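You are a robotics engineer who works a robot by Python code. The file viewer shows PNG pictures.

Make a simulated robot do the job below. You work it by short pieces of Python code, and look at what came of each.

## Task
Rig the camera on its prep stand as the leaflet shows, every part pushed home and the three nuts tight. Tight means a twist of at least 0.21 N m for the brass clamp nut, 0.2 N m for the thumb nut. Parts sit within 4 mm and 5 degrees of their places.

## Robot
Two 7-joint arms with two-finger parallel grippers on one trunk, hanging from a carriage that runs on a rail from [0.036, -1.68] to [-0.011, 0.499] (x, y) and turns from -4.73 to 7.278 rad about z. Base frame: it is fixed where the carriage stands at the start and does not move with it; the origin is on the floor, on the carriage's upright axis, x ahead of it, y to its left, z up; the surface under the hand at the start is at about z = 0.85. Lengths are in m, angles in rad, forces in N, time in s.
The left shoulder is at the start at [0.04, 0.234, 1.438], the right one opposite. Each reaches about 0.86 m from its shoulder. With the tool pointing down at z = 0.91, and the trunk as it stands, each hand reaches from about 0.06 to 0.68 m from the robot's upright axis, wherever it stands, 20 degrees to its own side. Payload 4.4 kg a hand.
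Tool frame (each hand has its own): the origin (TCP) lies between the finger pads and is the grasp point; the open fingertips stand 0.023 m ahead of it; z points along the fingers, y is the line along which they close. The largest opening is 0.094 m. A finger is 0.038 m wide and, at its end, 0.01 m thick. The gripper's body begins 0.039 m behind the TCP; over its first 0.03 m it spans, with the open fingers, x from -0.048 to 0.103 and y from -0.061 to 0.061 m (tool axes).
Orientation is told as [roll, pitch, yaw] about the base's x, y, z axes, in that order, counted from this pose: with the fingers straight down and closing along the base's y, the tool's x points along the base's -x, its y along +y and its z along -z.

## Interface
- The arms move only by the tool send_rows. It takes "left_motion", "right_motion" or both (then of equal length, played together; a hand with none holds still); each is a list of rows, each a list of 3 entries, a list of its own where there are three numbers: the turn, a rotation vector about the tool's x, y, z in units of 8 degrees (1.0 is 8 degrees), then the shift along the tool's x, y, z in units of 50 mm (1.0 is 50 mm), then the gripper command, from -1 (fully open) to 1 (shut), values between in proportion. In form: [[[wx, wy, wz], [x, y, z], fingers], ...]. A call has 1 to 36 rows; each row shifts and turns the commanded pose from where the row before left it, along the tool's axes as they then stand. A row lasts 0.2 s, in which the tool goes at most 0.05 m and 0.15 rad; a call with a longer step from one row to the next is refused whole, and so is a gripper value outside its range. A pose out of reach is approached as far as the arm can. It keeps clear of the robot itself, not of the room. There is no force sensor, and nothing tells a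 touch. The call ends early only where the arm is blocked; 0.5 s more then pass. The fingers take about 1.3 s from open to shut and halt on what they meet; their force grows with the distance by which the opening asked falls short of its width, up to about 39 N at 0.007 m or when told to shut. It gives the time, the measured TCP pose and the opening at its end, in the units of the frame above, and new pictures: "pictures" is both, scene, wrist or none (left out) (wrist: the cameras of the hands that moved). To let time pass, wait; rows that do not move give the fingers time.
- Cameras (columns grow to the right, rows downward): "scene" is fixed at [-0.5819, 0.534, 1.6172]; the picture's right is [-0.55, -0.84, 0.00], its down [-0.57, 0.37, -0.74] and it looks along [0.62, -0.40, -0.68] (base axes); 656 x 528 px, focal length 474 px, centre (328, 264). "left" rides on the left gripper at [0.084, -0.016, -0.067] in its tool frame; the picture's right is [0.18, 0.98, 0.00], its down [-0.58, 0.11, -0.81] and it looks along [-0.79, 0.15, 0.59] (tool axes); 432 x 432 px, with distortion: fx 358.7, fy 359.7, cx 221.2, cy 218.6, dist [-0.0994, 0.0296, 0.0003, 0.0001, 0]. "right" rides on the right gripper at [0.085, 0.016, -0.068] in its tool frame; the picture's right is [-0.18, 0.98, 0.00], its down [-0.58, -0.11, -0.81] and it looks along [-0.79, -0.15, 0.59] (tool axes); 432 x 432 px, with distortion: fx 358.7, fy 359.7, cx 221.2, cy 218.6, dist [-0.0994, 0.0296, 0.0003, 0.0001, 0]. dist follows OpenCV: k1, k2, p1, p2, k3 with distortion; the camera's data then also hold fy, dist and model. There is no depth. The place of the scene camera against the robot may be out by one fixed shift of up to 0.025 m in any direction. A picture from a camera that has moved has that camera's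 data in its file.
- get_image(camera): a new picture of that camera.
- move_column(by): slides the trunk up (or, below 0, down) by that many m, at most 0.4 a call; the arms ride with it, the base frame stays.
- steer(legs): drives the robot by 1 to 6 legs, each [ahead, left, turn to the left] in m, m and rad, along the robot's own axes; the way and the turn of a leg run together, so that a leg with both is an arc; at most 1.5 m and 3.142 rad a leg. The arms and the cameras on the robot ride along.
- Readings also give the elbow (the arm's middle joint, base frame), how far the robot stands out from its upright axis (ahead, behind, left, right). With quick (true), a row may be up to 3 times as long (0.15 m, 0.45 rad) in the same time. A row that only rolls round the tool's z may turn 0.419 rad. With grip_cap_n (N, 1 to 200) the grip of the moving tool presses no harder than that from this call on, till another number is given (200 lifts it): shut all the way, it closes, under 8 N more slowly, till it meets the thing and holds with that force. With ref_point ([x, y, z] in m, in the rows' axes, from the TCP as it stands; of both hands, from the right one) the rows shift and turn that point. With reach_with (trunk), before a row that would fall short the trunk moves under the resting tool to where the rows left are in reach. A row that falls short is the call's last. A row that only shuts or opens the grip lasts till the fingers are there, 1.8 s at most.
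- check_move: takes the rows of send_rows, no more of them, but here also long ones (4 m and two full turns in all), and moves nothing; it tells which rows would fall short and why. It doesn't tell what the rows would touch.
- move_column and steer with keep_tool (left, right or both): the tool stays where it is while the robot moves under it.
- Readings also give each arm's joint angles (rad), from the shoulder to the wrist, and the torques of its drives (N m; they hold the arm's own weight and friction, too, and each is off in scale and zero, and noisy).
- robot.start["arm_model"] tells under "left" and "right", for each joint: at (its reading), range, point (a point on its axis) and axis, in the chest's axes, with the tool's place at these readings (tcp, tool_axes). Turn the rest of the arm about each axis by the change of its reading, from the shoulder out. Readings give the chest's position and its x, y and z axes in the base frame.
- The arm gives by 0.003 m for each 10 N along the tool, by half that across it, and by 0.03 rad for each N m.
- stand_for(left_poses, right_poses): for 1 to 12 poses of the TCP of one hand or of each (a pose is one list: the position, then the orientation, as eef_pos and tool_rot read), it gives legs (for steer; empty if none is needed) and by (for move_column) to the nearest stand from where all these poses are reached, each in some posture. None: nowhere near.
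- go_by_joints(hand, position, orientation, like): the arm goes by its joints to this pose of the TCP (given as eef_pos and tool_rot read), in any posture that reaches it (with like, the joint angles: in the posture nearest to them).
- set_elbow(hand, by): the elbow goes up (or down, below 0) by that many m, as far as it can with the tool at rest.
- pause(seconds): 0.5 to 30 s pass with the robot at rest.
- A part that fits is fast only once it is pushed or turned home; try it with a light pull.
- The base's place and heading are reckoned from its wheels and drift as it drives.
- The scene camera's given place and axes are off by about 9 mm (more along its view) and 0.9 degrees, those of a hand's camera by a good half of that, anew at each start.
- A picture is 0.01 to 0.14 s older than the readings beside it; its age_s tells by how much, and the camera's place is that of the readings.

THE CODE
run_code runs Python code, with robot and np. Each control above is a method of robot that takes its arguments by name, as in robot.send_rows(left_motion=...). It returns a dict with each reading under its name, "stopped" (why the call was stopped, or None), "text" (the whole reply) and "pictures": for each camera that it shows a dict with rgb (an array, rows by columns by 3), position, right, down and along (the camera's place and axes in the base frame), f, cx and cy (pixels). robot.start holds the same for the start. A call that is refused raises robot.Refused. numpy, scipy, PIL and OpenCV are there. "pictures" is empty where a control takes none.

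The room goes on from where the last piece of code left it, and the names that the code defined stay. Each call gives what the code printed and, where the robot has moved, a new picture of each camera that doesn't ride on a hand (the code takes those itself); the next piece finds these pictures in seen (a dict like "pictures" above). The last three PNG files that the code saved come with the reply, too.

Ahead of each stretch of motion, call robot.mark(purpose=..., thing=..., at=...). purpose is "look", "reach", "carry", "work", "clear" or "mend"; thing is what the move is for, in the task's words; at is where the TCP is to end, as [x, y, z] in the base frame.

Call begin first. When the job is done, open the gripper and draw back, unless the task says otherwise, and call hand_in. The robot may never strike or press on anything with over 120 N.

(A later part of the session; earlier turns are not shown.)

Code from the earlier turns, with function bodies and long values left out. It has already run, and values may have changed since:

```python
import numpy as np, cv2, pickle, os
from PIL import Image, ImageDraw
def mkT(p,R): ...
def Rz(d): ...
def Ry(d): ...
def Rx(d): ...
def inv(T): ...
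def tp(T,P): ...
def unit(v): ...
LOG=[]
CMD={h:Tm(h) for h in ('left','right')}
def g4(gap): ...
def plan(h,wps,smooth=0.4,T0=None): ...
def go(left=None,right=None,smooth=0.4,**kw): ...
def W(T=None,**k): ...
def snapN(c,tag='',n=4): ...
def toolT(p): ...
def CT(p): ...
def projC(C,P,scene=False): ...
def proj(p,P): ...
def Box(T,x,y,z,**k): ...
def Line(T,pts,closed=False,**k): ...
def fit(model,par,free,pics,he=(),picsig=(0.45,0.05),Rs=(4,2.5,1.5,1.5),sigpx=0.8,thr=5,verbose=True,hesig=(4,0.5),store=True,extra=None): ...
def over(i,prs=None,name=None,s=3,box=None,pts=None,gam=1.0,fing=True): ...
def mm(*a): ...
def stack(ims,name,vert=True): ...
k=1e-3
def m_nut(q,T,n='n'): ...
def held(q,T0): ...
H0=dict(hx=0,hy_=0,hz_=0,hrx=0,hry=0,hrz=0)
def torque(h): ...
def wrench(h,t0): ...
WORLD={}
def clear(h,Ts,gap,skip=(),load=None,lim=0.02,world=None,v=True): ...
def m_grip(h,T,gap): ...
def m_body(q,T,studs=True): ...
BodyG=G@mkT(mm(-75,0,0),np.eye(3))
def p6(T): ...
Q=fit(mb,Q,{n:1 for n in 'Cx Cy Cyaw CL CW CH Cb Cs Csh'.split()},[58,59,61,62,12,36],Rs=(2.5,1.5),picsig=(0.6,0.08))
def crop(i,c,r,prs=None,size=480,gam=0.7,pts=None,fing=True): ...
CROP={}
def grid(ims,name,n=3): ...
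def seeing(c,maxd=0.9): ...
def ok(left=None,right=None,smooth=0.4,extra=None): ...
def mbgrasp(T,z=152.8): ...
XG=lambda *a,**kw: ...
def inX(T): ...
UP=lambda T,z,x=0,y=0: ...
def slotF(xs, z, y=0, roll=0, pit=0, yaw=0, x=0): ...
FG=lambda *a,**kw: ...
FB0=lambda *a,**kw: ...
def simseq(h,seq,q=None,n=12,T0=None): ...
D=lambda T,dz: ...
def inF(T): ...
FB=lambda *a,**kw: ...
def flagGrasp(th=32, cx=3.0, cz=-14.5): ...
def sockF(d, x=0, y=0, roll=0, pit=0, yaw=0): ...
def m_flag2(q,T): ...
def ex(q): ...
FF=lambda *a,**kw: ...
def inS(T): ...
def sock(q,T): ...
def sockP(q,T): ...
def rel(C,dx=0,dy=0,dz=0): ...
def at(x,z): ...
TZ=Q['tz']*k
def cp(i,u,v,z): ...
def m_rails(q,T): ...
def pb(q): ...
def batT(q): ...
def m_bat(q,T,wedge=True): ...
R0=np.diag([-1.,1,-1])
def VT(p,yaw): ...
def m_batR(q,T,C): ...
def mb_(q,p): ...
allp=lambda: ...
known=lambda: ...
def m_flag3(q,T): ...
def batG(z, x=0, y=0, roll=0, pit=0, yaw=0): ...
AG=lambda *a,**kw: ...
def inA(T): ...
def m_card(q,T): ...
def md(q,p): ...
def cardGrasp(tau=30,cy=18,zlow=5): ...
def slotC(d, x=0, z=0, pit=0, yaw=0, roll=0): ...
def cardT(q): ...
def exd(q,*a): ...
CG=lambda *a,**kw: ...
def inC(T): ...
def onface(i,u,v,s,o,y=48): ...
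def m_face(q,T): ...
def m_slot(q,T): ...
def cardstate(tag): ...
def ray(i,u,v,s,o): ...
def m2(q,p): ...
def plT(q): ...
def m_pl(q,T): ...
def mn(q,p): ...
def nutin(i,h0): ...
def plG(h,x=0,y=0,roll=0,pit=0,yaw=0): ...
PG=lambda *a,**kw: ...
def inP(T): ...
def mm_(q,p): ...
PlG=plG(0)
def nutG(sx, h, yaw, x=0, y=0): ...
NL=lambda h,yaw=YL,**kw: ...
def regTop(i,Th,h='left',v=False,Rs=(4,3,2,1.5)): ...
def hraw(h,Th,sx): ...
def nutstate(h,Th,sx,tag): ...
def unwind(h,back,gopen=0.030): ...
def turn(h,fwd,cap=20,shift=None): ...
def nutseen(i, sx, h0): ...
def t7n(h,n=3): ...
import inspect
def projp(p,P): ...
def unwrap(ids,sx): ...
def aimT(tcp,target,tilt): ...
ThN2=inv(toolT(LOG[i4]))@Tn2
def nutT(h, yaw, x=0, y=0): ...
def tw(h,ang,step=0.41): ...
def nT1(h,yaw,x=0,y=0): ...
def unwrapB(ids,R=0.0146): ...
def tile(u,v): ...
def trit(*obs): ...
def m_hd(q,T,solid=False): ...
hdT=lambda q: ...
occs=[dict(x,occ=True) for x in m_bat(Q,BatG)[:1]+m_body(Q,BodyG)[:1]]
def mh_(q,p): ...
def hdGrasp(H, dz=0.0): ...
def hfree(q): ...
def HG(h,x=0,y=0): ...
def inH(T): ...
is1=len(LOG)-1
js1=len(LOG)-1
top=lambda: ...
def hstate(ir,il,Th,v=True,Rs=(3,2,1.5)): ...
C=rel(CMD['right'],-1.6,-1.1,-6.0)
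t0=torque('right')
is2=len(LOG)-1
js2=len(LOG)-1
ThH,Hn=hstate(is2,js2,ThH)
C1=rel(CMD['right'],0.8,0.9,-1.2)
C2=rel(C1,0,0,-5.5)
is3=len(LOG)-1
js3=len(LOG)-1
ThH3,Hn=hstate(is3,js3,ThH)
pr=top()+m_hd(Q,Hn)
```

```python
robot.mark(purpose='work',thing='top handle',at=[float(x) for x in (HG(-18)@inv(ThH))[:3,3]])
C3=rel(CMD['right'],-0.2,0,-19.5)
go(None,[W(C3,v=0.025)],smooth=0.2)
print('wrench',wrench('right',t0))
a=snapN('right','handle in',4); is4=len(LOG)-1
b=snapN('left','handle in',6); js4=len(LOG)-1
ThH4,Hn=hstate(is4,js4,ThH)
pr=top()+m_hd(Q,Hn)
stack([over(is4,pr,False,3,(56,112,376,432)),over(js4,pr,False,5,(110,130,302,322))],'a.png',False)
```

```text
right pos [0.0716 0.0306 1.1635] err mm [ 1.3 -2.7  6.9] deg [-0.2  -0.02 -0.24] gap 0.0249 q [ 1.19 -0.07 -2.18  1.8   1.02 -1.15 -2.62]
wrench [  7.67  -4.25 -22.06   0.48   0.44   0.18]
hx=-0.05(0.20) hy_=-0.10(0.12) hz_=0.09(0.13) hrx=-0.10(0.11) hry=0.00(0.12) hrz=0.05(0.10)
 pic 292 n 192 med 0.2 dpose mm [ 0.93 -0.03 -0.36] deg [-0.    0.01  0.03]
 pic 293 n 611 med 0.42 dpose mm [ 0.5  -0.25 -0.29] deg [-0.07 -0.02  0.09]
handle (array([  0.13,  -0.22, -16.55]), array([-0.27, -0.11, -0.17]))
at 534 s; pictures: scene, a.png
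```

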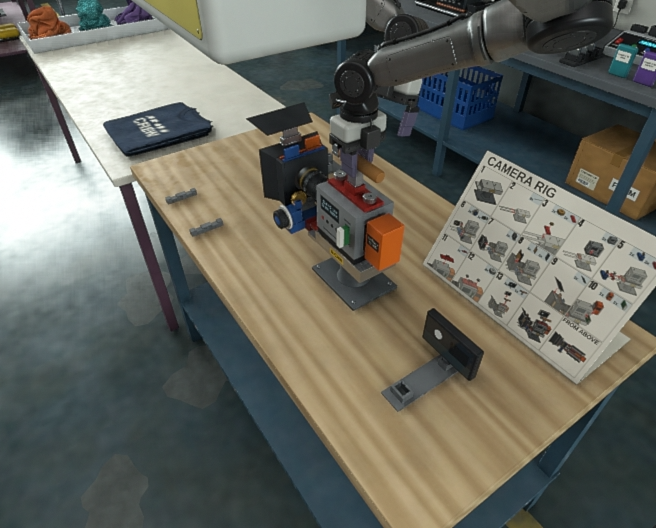

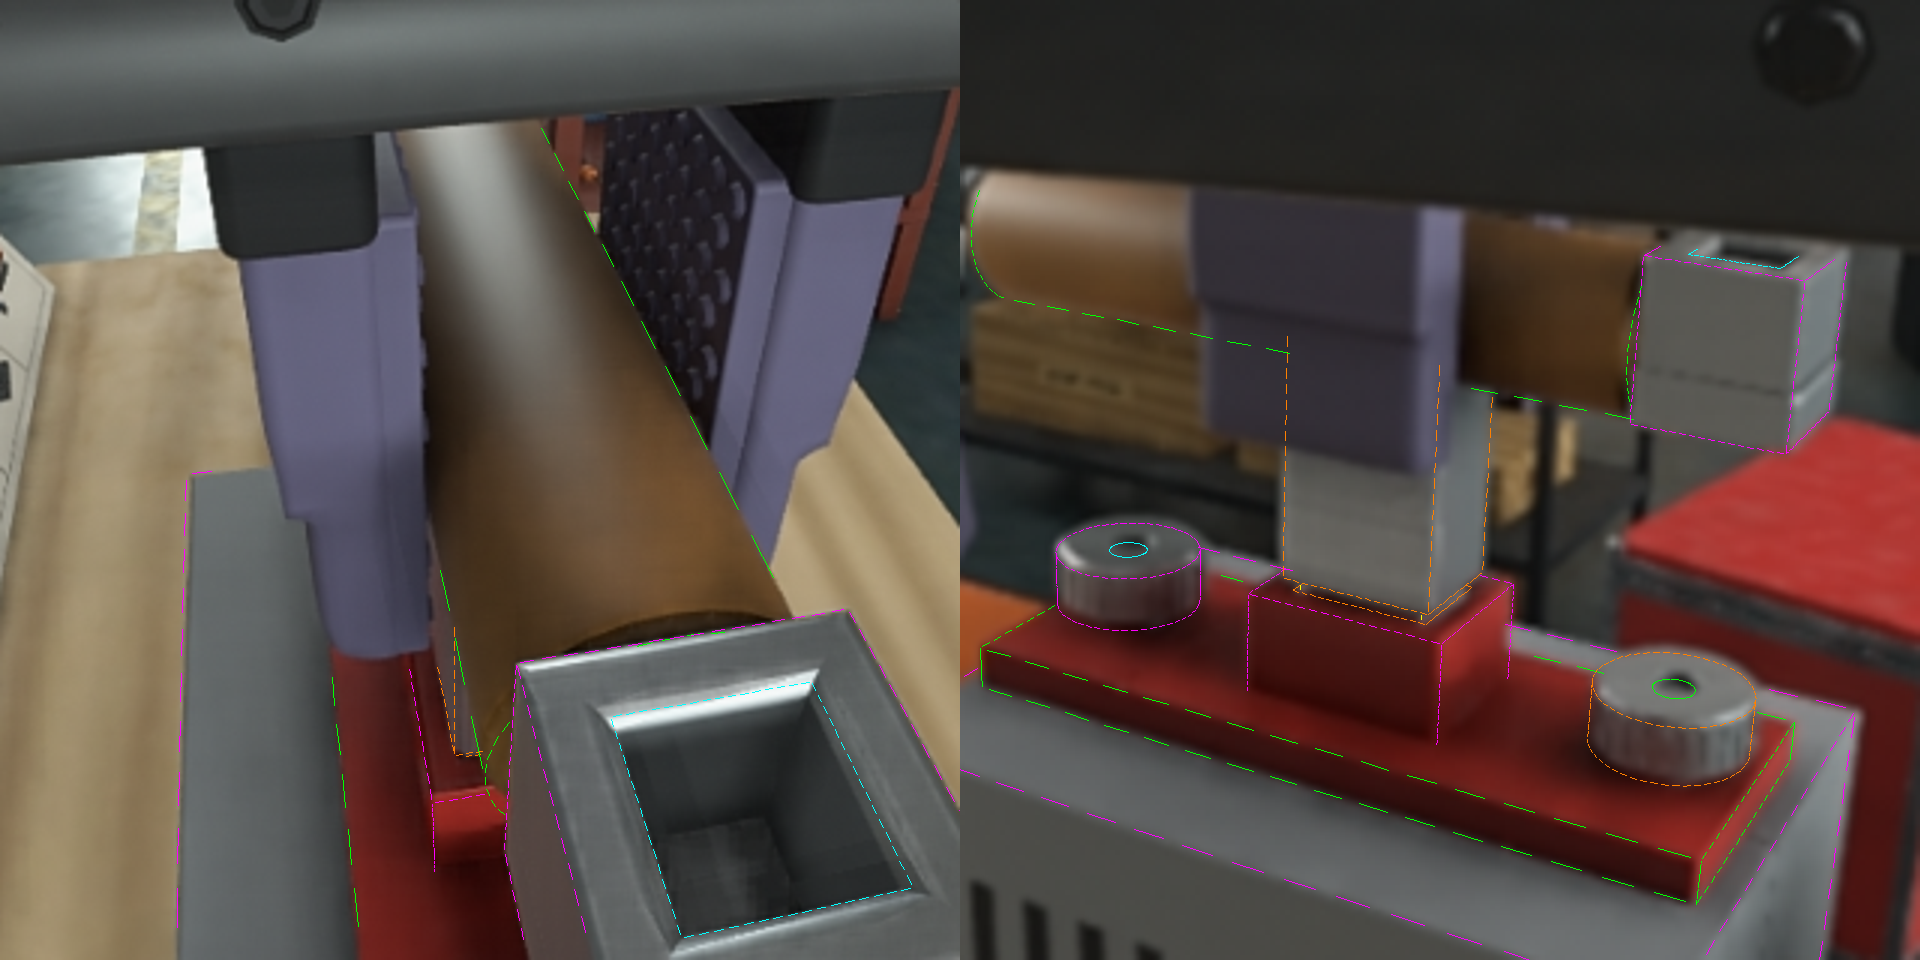

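```python
def sockfloor(d): 
    return [Line(PlG,[[sx*11.7e-3,sy*8.3e-3,(Q['PH']-d)*k] for sx,sy in((1,1),(-1,1),(-1,-1),(1,-1))],closed=True)]
ims=[]
for i in (260,262):
    C_=CT(LOG[i]); 
    I=crop(i,tp(PlG,mm(0,0,18)),0.025,None,size=900,gam=0.45); s_,o_=CROP[i]; d=ImageDraw.Draw(I)
    for dep,col in ((0,'#00ff00'),(15,'#ffff00'),(17.7,'#00ffff'),(20,'#ff00ff')):
        P=tp(PlG,np.array([[sx*11.7e-3,sy*8.3e-3,(Q['PH']-dep)*k] for sx,sy in((1,1),(-1,1),(-1,-1),(1,-1))]))
        uv=(431-proj(LOG[i],P)-np.array(o_)+0.5)*s_
        for u,v in uv: d.ellipse([u-3,v-3,u+3,v+3],fill=col)
    ims.append(I)
grid(ims,'a.png',2)
stack([over(js4,[],False,16,(160,220,230,270),gam=0.7)],'b.png',False)
```

```text
at 534 s; pictures: a.png, b.png
```

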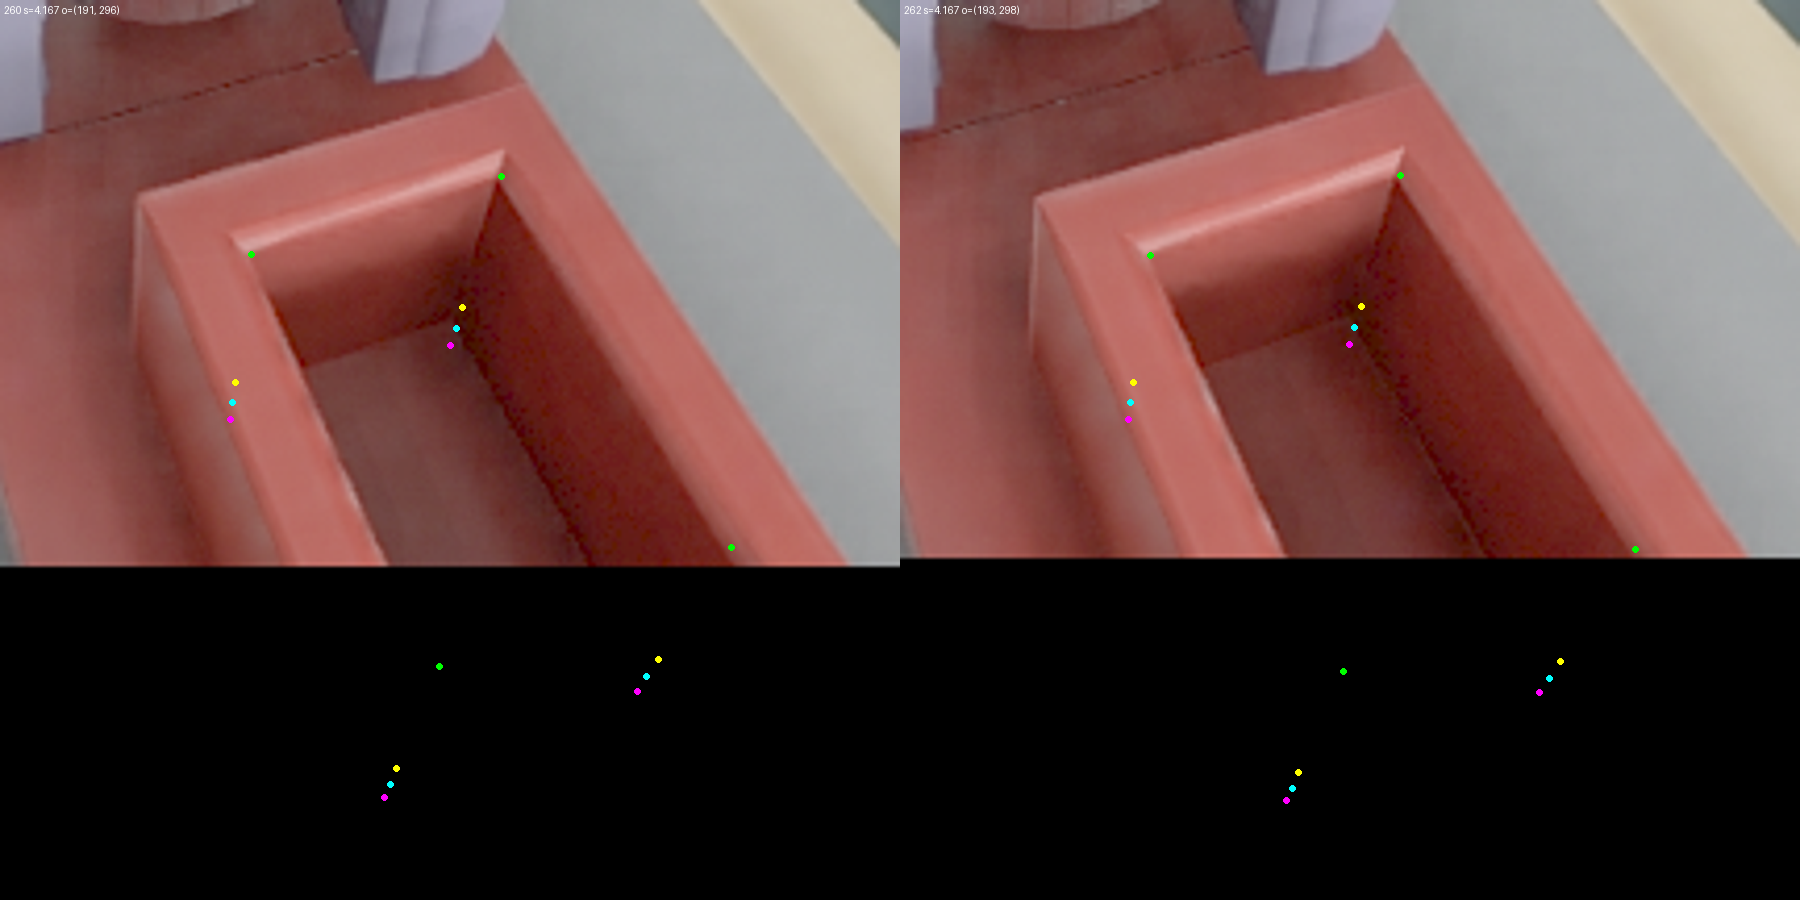

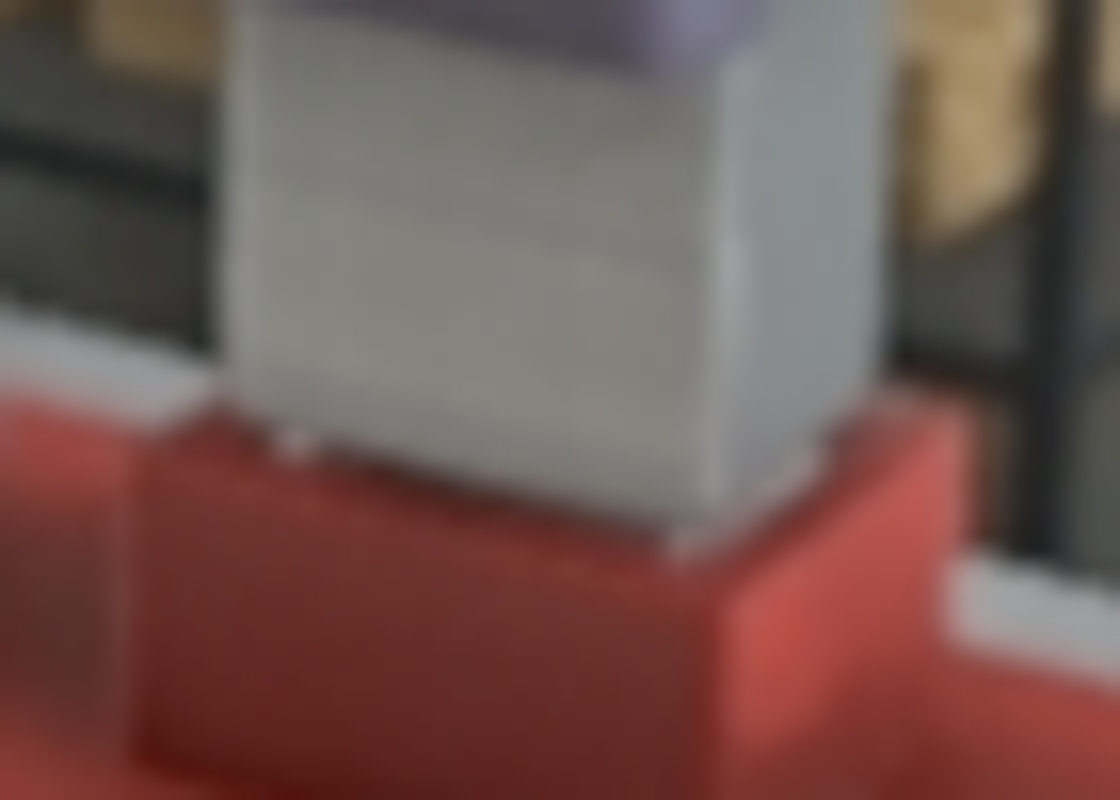

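```python
HdG=Hn.copy(); WORLD['handle']=m_hd(Q,HdG,True)
sc=snapN('scene','monitor scene',8); isc2=len(LOG)-1
c=[-0.235,0.03,0.915]
print(seeing(c)); print(seeing([-0.235,0.03,0.875]))
```

```text
[(58, 0.65), (61, 0.58), (69, 0.52), (72, 0.51), (75, 0.51), (83, 0.36), (201, 0.29), (253, 0.45), (255, 0.45), (256, 0.44), (257, 0.43), (259, 0.44), (260, 0.44), (261, 0.44), (262, 0.44), (263, 0.44), (267, 0.44), (268, 0.44), (272, 0.43), (273, 0.44), (274, 0.44), (278, 0.52), (279, 0.52), (280, 0.53), (286, 0.52), (288, 0.52), (290, 0.51), (292, 0.51)]
[(5, 0.64), (56, 0.63), (58, 0.67), (61, 0.6), (63, 0.58), (65, 0.59), (67, 0.59), (69, 0.54), (72, 0.53), (75, 0.53), (83, 0.38), (110, 0.34), (201, 0.3), (203, 0.26), (251, 0.61), (253, 0.48), (255, 0.48), (256, 0.47), (257, 0.45), (259, 0.47), (260, 0.47), (261, 0.47), (262, 0.46), (263, 0.47), (267, 0.47), (268, 0.46), (272, 0.46), (273, 0.46), (274, 0.46), (278, 0.54), (279, 0.55), (280, 0.55), (286, 0.55), (288, 0.54), (290, 0.54), (292, 0.53), (293, 0.61)]
at 534 s; pictures: none, as the robot has not moved
```

```python
grid([crop(i,c,0.10,None,size=490,gam=0.6) for i in (isc2,58,69,83,110,186,201,203,204,213,255,257,260,267,278,286)],'a.png',4)
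```

```text
at 534 s; pictures: a.png
```

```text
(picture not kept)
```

```python
Pa=trit((isc2,163,97),(257,1668,1212),(204,128,1128)); Pb=trit((isc2,139,212),(257,1610,1338),(204,131,1311)); print(Pa,Pb)
Pc=cp(isc2,*tile(404,298),Pa[2]); Pd=cp(isc2,*tile(186,80),Pa[2]); print(Pc,Pd)
def m_mon(q,T,solid=False):   # origin: end of the tongue; screen on +y
    g=lambda n:q['V'+n]*k
    return [Box(T,(g('ox')-g('L')/2,g('ox')+g('L')/2),(g('oy')-g('T')/2,g('oy')+g('T')/2),(g('z0'),g('z1'))),
            Box(T,(-g('nL')/2,g('nL')/2),(-g('nW')/2,g('nW')/2),(g('tH'),g('z0')),skip=('+z',)),
            Box(T,(-g('tL')/2,g('tL')/2),(-g('tL')/2,g('tL')/2),(0,g('tH')),skip=('+z',))]
monT=lambda q:mkT(mm(q['Vx'],q['Vy'],Q['tz']+q['Vz']),Rz(q['Vyaw'])@Rx(q['Vrx'])@Ry(q['Vry']))
def m_hold(q):
    T=mkT(mm(q['Vx'],q['Vy'],Q['tz']),Rz(q['Vyaw'])); g=lambda n:q['V'+n]*k
    return [Box(T,(-g('hL')/2,g('hL')/2),(-g('hW')/2,g('hW')/2),(g('z'),g('hH')),skip=('-z',)),Box(T,(-g('pW')/2,g('pW')/2),(-g('p0'),g('p1')),(0,g('z')))]
d=unit(Pa-Pc); yaw=np.degrees(np.arctan2(d[1],d[0])); n=np.array([-d[1],d[0],0]); ctr=(Pa+Pc)/2-n*0.0095
qv=dict(Vx=ctr[0]*1e3,Vy=ctr[1]*1e3,Vz=3,Vyaw=yaw,Vrx=0,Vry=0,Vox=0,Voy=0,VL=np.linalg.norm(Pa-Pc)*1e3,VT=19,Vz0=(Pb[2]-TZ)*1e3-3,Vz1=(Pa[2]-TZ)*1e3-3,VnL=15,VnW=15,VtH=18,VtL=12,VhL=24,VhW=24,VhH=19,VpW=46,Vp0=25,Vp1=130)
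print(qv)
mv=lambda q,p:m_mon(q,monT(q))+m_hold(q)
grid([crop(i,c,0.10,mv(qv,0),size=650,gam=0.6) for i in (isc2,58,201,203,255,257)],'a.png',3)
```

```text
[-0.1783  0.0329  0.9584] [-0.1782  0.0338  0.8811]
[-0.3073  0.0271  0.9584] [-0.1791  0.0196  0.9584]
{'Vx': np.float64(-242.3769035474018), 'Vy': np.float64(20.522904212371508), 'Vz': 3, 'Vyaw': np.float64(2.558593705715682), 'Vrx': 0, 'Vry': 0, 'Vox': 0, 'Voy': 0, 'VL': np.float64(129.16180967793375), 'VT': 19, 'Vz0': np.float64(28.288523058251915), 'Vz1': np.float64(105.55772631653504), 'VnL': 15, 'VnW': 15, 'VtH': 18, 'VtL': 12, 'VhL': 24, 'VhW': 24, 'VhH': 19, 'VpW': 46, 'Vp0': 25, 'Vp1': 130}
at 534 s; pictures: a.png
```

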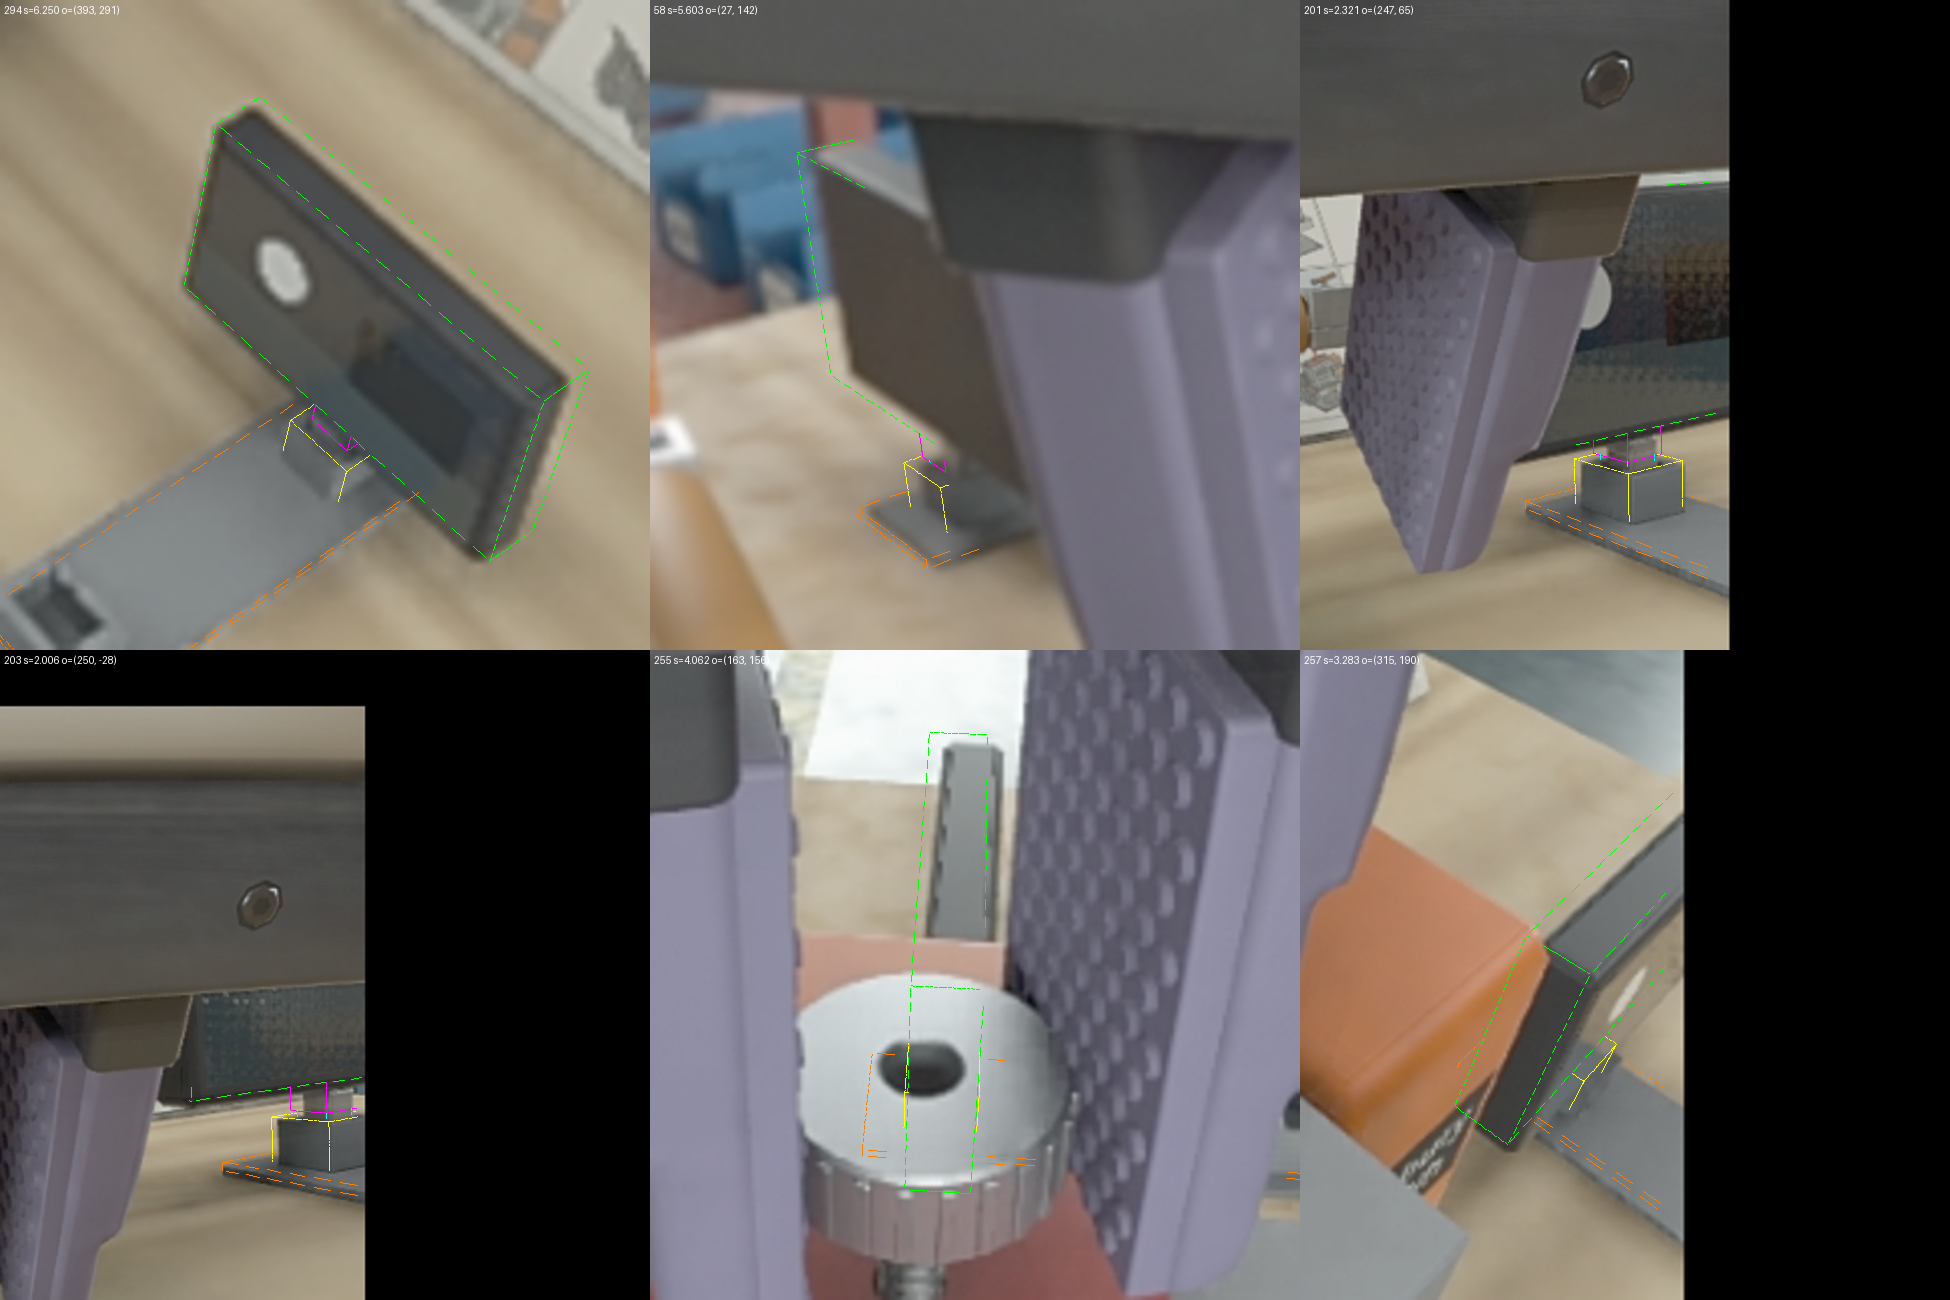

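```python
qv.update(Vy=qv['Vy']+4.5,Vx=qv['Vx']+1.5,VT=17,Vz1=qv['Vz1']-1,Vyaw=2.0,VL=128,VhL=23,VhW=23)
def mv(q,p):
    o=m_mon(q,monT(q))+m_hold(q)
    if p and p['id']>250 and p['cam']!='scene': o+=occs+[dict(x,occ=True) for x in m_nut(Q,p['Tt']@ThN2,'m')[:1]]
    return o
free={k_:2.5 for k_ in qv}; free.update(Vrx=1,Vry=1,Vox=0.5,Voy=0.5,Vz=0.5,VtL=0.5,Vp1=10)
picsV=[isc2,58,83,186,201,203,204,253,255,256,257,259,263]
qv=fit(mv,qv,free,picsV,Rs=(4,3,2.5,2,1.5),picsig=(0.8,0.1),store=False)
grid([crop(i,c,0.10,mv(qv,0),size=650,gam=0.6) for i in (isc2,58,201,204,255,257)],'a.png',3)
grid([crop(i,[-0.24,0.025,0.872],0.03,mv(qv,0),size=900,gam=0.5) for i in (201,203)],'b.png',2)
```

```text
Vx=-239.74(0.45) Vy=24.77(0.39) Vz=3.20(0.20) Vyaw=1.20(0.15) Vrx=-0.33(0.25) Vry=-0.08(0.23) Vox=-0.23(0.34) Voy=-0.02(0.24) VL=127.50(0.74) VT=19.09(0.30) Vz0=27.56(0.25) Vz1=104.71(0.42) VnL=15.34(0.91) VnW=13.99(0.57) VtH=16.94(0.36) VtL=11.95(0.49) VhL=22.80(0.35) VhW=22.54(0.30) VhH=19.55(0.24) VpW=49.24(0.40) Vp0=25.16(0.22) Vp1=129.30(0.89)
 pic 294 n 340 med 0.3 dpose mm [2.41 7.48 9.62] deg [ 0.07  0.15 -0.26]
 pic 58 n 122 med 0.44 dpose mm [0.12 0.35 0.  ] deg [ 0.01 -0.01 -0.05]
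 pic 83 n 51 med 0.2 dpose mm [ 0.09 -0.02 -0.03] deg [-0.01 -0.01 -0.01]
 pic 186 n 147 med 0.26 dpose mm [ 0.72 -0.41  0.45] deg [-0.01 -0.03 -0.02]
 pic 201 n 184 med 0.2 dpose mm [-0.1  -0.15 -0.07] deg [-0.01 -0.01  0.  ]
 pic 203 n 153 med 0.29 dpose mm [-0.21  0.18  0.63] deg [ 0.    0.01 -0.01]
 pic 204 n 70 med 0.12 dpose mm [-0.35  0.12  0.07] deg [-0.    0.03 -0.02]
 pic 253 n 40 med 0.27 dpose mm [ 0.04 -0.58  0.06] deg [-0.03  0.    0.04]
 pic 255 n 43 med 0.31 dpose mm [-0.11 -0.43  0.05] deg [-0.02  0.01  0.04]
 pic 256 n 26 med 0.14 dpose mm [ 0.09  0.56 -0.17] deg [ 0.02 -0.02 -0.04]
 pic 257 n 118 med 0.27 dpose mm [-0.13 -0.21  0.08] deg [-0.01  0.02  0.01]
 pic 259 n 34 med 0.28 dpose mm [-0.24  0.45  0.38] deg [ 0.02  0.05 -0.03]
 pic 263 n 21 med 0.76 dpose mm [-0.    0.19  0.07] deg [ 0.02  0.01 -0.01]
at 534 s; pictures: a.png, b.png
```

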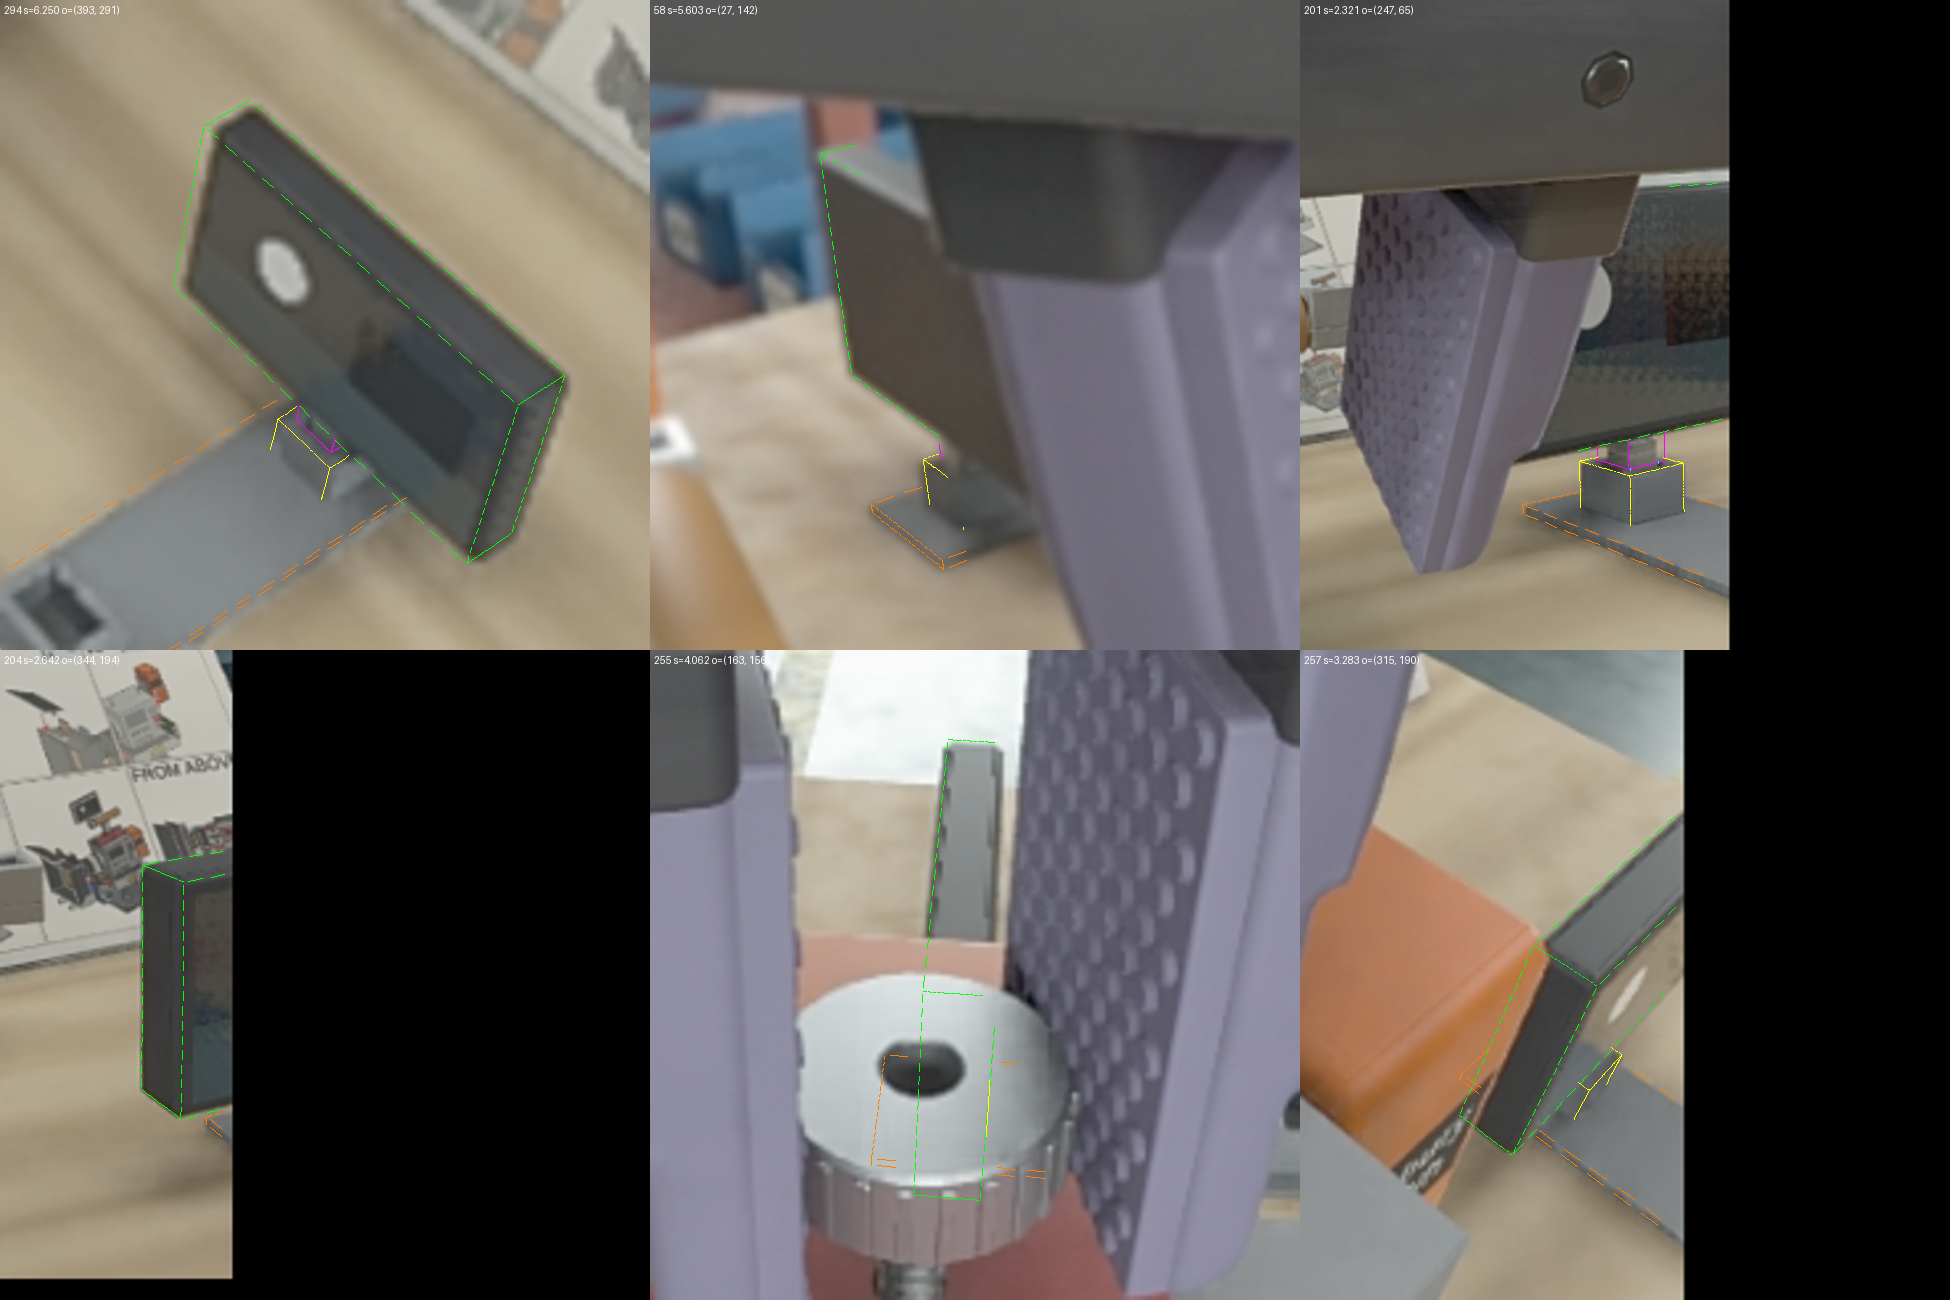

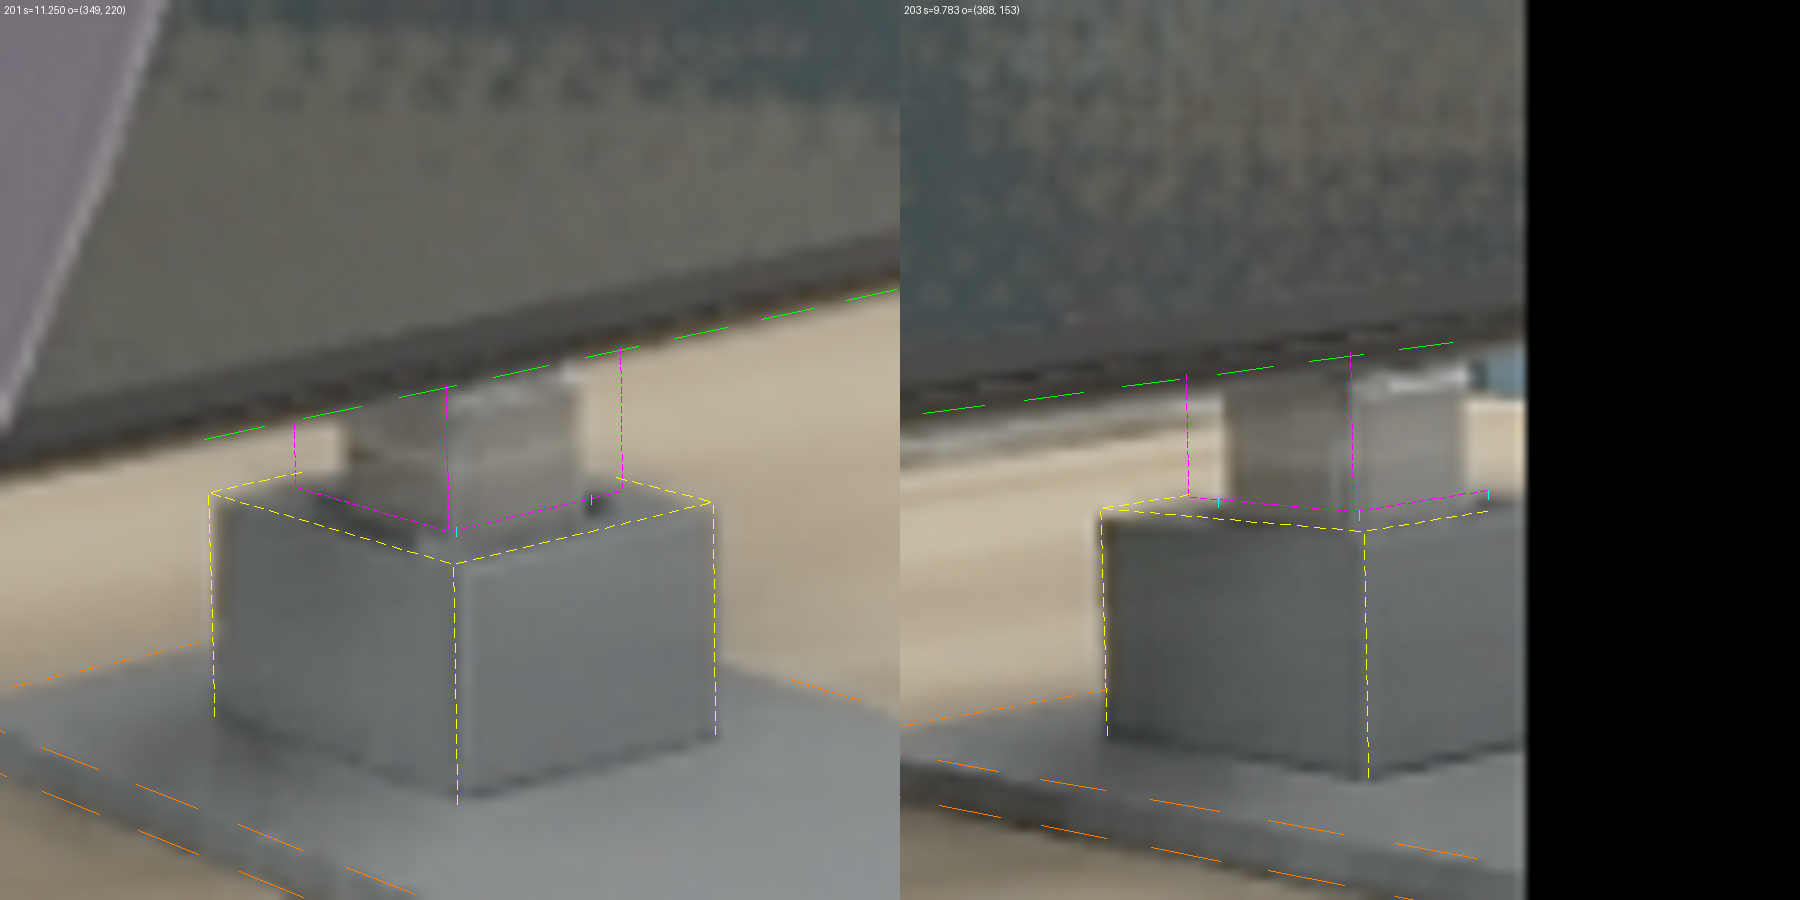

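```python
qv.update(VnL=11.6,VnW=11.6,VtL=11.6); Q.update(qv); Mt=monT(Q)
WORLD['monitor']=m_mon(Q,Mt); WORLD['holder']=m_hold(Q)
def monGrasp(M): return M@mkT(mm(0,0,Q['Vz1']-12),Rz(180)@R0)
Gm=monGrasp(mkT(Mt[:3,3],Rz(Q['Vyaw']))); print(p6(Gm))
def MG(h,x=0,y=0): return mkT(tp(HdG,mm(Q['Hbx']+x,y,Q['Hb1']+h)),PlG[:3,:3])
ThM=inv(monGrasp(np.eye(4))); SM=MG(9)@inv(ThM); print(p6(SM),p6(MG(0)))
Cr=rel(CMD['right'],0,0,6.5)
J0=UP(Cr,0.04,-0.01); J1=VT([-0.10,0.03,1.20],181); J2=VT([-0.215,0.027,1.10],181); J3=UP(Gm,0.045,-0.0015,0.0025)
wr=[W(J0,g=g4(0.046),v=0.15),W(J1),W(J2),W(UP(J3,0.03)),W(J3,v=0.12)]
PL2=UP(CMD['left'],0.042,0.01,0)
wl=[W(PL2,v=0.05)]
print(ok(wl,wr,extra=None)); print(ok(None,wr,extra=[Gm,UP(Gm,0.05),VT([-0.16,0.0,1.15],181),VT([0.0,0.03,1.30],181),UP(SM,0.015),SM,UP(SM,-0.03)]))
print(simseq('right',[J0,J1,J2,J3,Gm,VT([-0.16,0.0,1.15],181),VT([0.0,0.03,1.30],181),SM]))
sr=plan('right',wr,0.4); print(len(sr))
clear('right',[t for t,g in sr][3:],0.046,lim=0.04)
print(clear('left',PL2,0.09,world={'r':m_grip('right',SM,0.02)+m_mon(Q,MG(9))},lim=.2,v=False)[:2])
pp=dict(LOG[js4]); pp.pop('Tf',None); pp['T']=UP(pp['T'],0.042,0.01,0)
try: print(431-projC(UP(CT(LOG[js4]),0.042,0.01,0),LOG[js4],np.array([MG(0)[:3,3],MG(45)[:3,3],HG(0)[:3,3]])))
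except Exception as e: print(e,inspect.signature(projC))
```

```text
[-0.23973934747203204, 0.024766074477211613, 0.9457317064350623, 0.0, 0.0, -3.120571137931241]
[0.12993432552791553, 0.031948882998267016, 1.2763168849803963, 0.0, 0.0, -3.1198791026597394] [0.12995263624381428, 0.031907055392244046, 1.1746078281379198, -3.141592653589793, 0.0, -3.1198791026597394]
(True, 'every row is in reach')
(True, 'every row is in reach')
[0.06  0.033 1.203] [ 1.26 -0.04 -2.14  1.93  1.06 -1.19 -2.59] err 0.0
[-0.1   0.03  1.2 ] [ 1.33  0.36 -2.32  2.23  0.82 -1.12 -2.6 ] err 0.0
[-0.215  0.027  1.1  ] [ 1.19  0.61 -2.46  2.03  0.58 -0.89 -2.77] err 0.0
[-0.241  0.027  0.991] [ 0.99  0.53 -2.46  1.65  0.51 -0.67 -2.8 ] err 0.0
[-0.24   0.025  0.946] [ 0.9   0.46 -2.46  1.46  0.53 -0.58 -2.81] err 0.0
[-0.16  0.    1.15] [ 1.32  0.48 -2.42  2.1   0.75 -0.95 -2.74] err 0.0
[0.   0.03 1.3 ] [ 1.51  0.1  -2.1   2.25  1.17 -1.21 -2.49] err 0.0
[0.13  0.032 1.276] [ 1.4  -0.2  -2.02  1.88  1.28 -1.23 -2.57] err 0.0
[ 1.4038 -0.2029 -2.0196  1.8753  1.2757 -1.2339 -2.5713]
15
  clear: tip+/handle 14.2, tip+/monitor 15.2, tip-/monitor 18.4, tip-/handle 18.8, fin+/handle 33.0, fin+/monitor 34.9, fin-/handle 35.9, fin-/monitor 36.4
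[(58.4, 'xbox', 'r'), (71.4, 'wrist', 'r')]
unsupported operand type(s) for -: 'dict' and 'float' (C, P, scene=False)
at 534 s; pictures: scene
```

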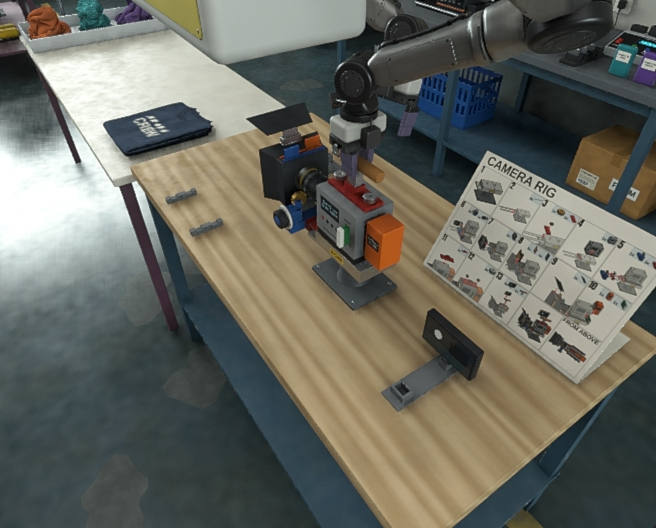

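```python
print(431-projC(UP(CT(LOG[js4]),0.042,0.01,0),np.array([MG(0)[:3,3],MG(45)[:3,3],HG(0)[:3,3]])))
robot.mark(purpose='clear',thing='top handle',at=[float(x) for x in J0[:3,3]])
go(None,[W(rel(CMD['right'],0,0,5.5),t=0.4),W(g=g4(0.046),t=0.6)],smooth=0.1)
robot.mark(purpose='reach',thing='monitor',at=[float(x) for x in Gm[:3,3]])
go(wl,wr)
a=snapN('right','mon pre',5); im0=len(LOG)-1
b=snapN('left','handle done',8); jm0=len(LOG)-1
stack([over(im0,mv(qv,0),False,3,(56,112,376,432)),over(jm0,top()+m_hd(Q,HdG),False,3,(56,112,376,432))],'a.png',False)
```

```text
[[249.0122 232.906 ]
 [254.2132 173.8593]
 [182.6353 288.8571]]
right pos [0.0727 0.0302 1.162 ] err mm [ 2.4 -3.1 -0.1] deg [-0.08 -0.08  0.16] gap 0.0461 q [ 1.19 -0.07 -2.18  1.8   1.03 -1.14 -2.63]
left pos [ 0.1621 -0.1021  1.2283] err mm [-2.9  2.9  1.3] deg [ 0.13 -0.07  0.09] gap 0.0907 q [ 1.2   0.73 -1.83  1.89  1.46 -1.22 -1.69]
right pos [-0.2387  0.024   0.9919] err mm [ 2.5 -3.3  1.2] deg [-0.17 -0.    0.09] gap 0.0461 q [ 1.02  0.5  -2.52  1.66  0.5  -0.65 -2.74]
at 539 s; pictures: scene, a.png
```

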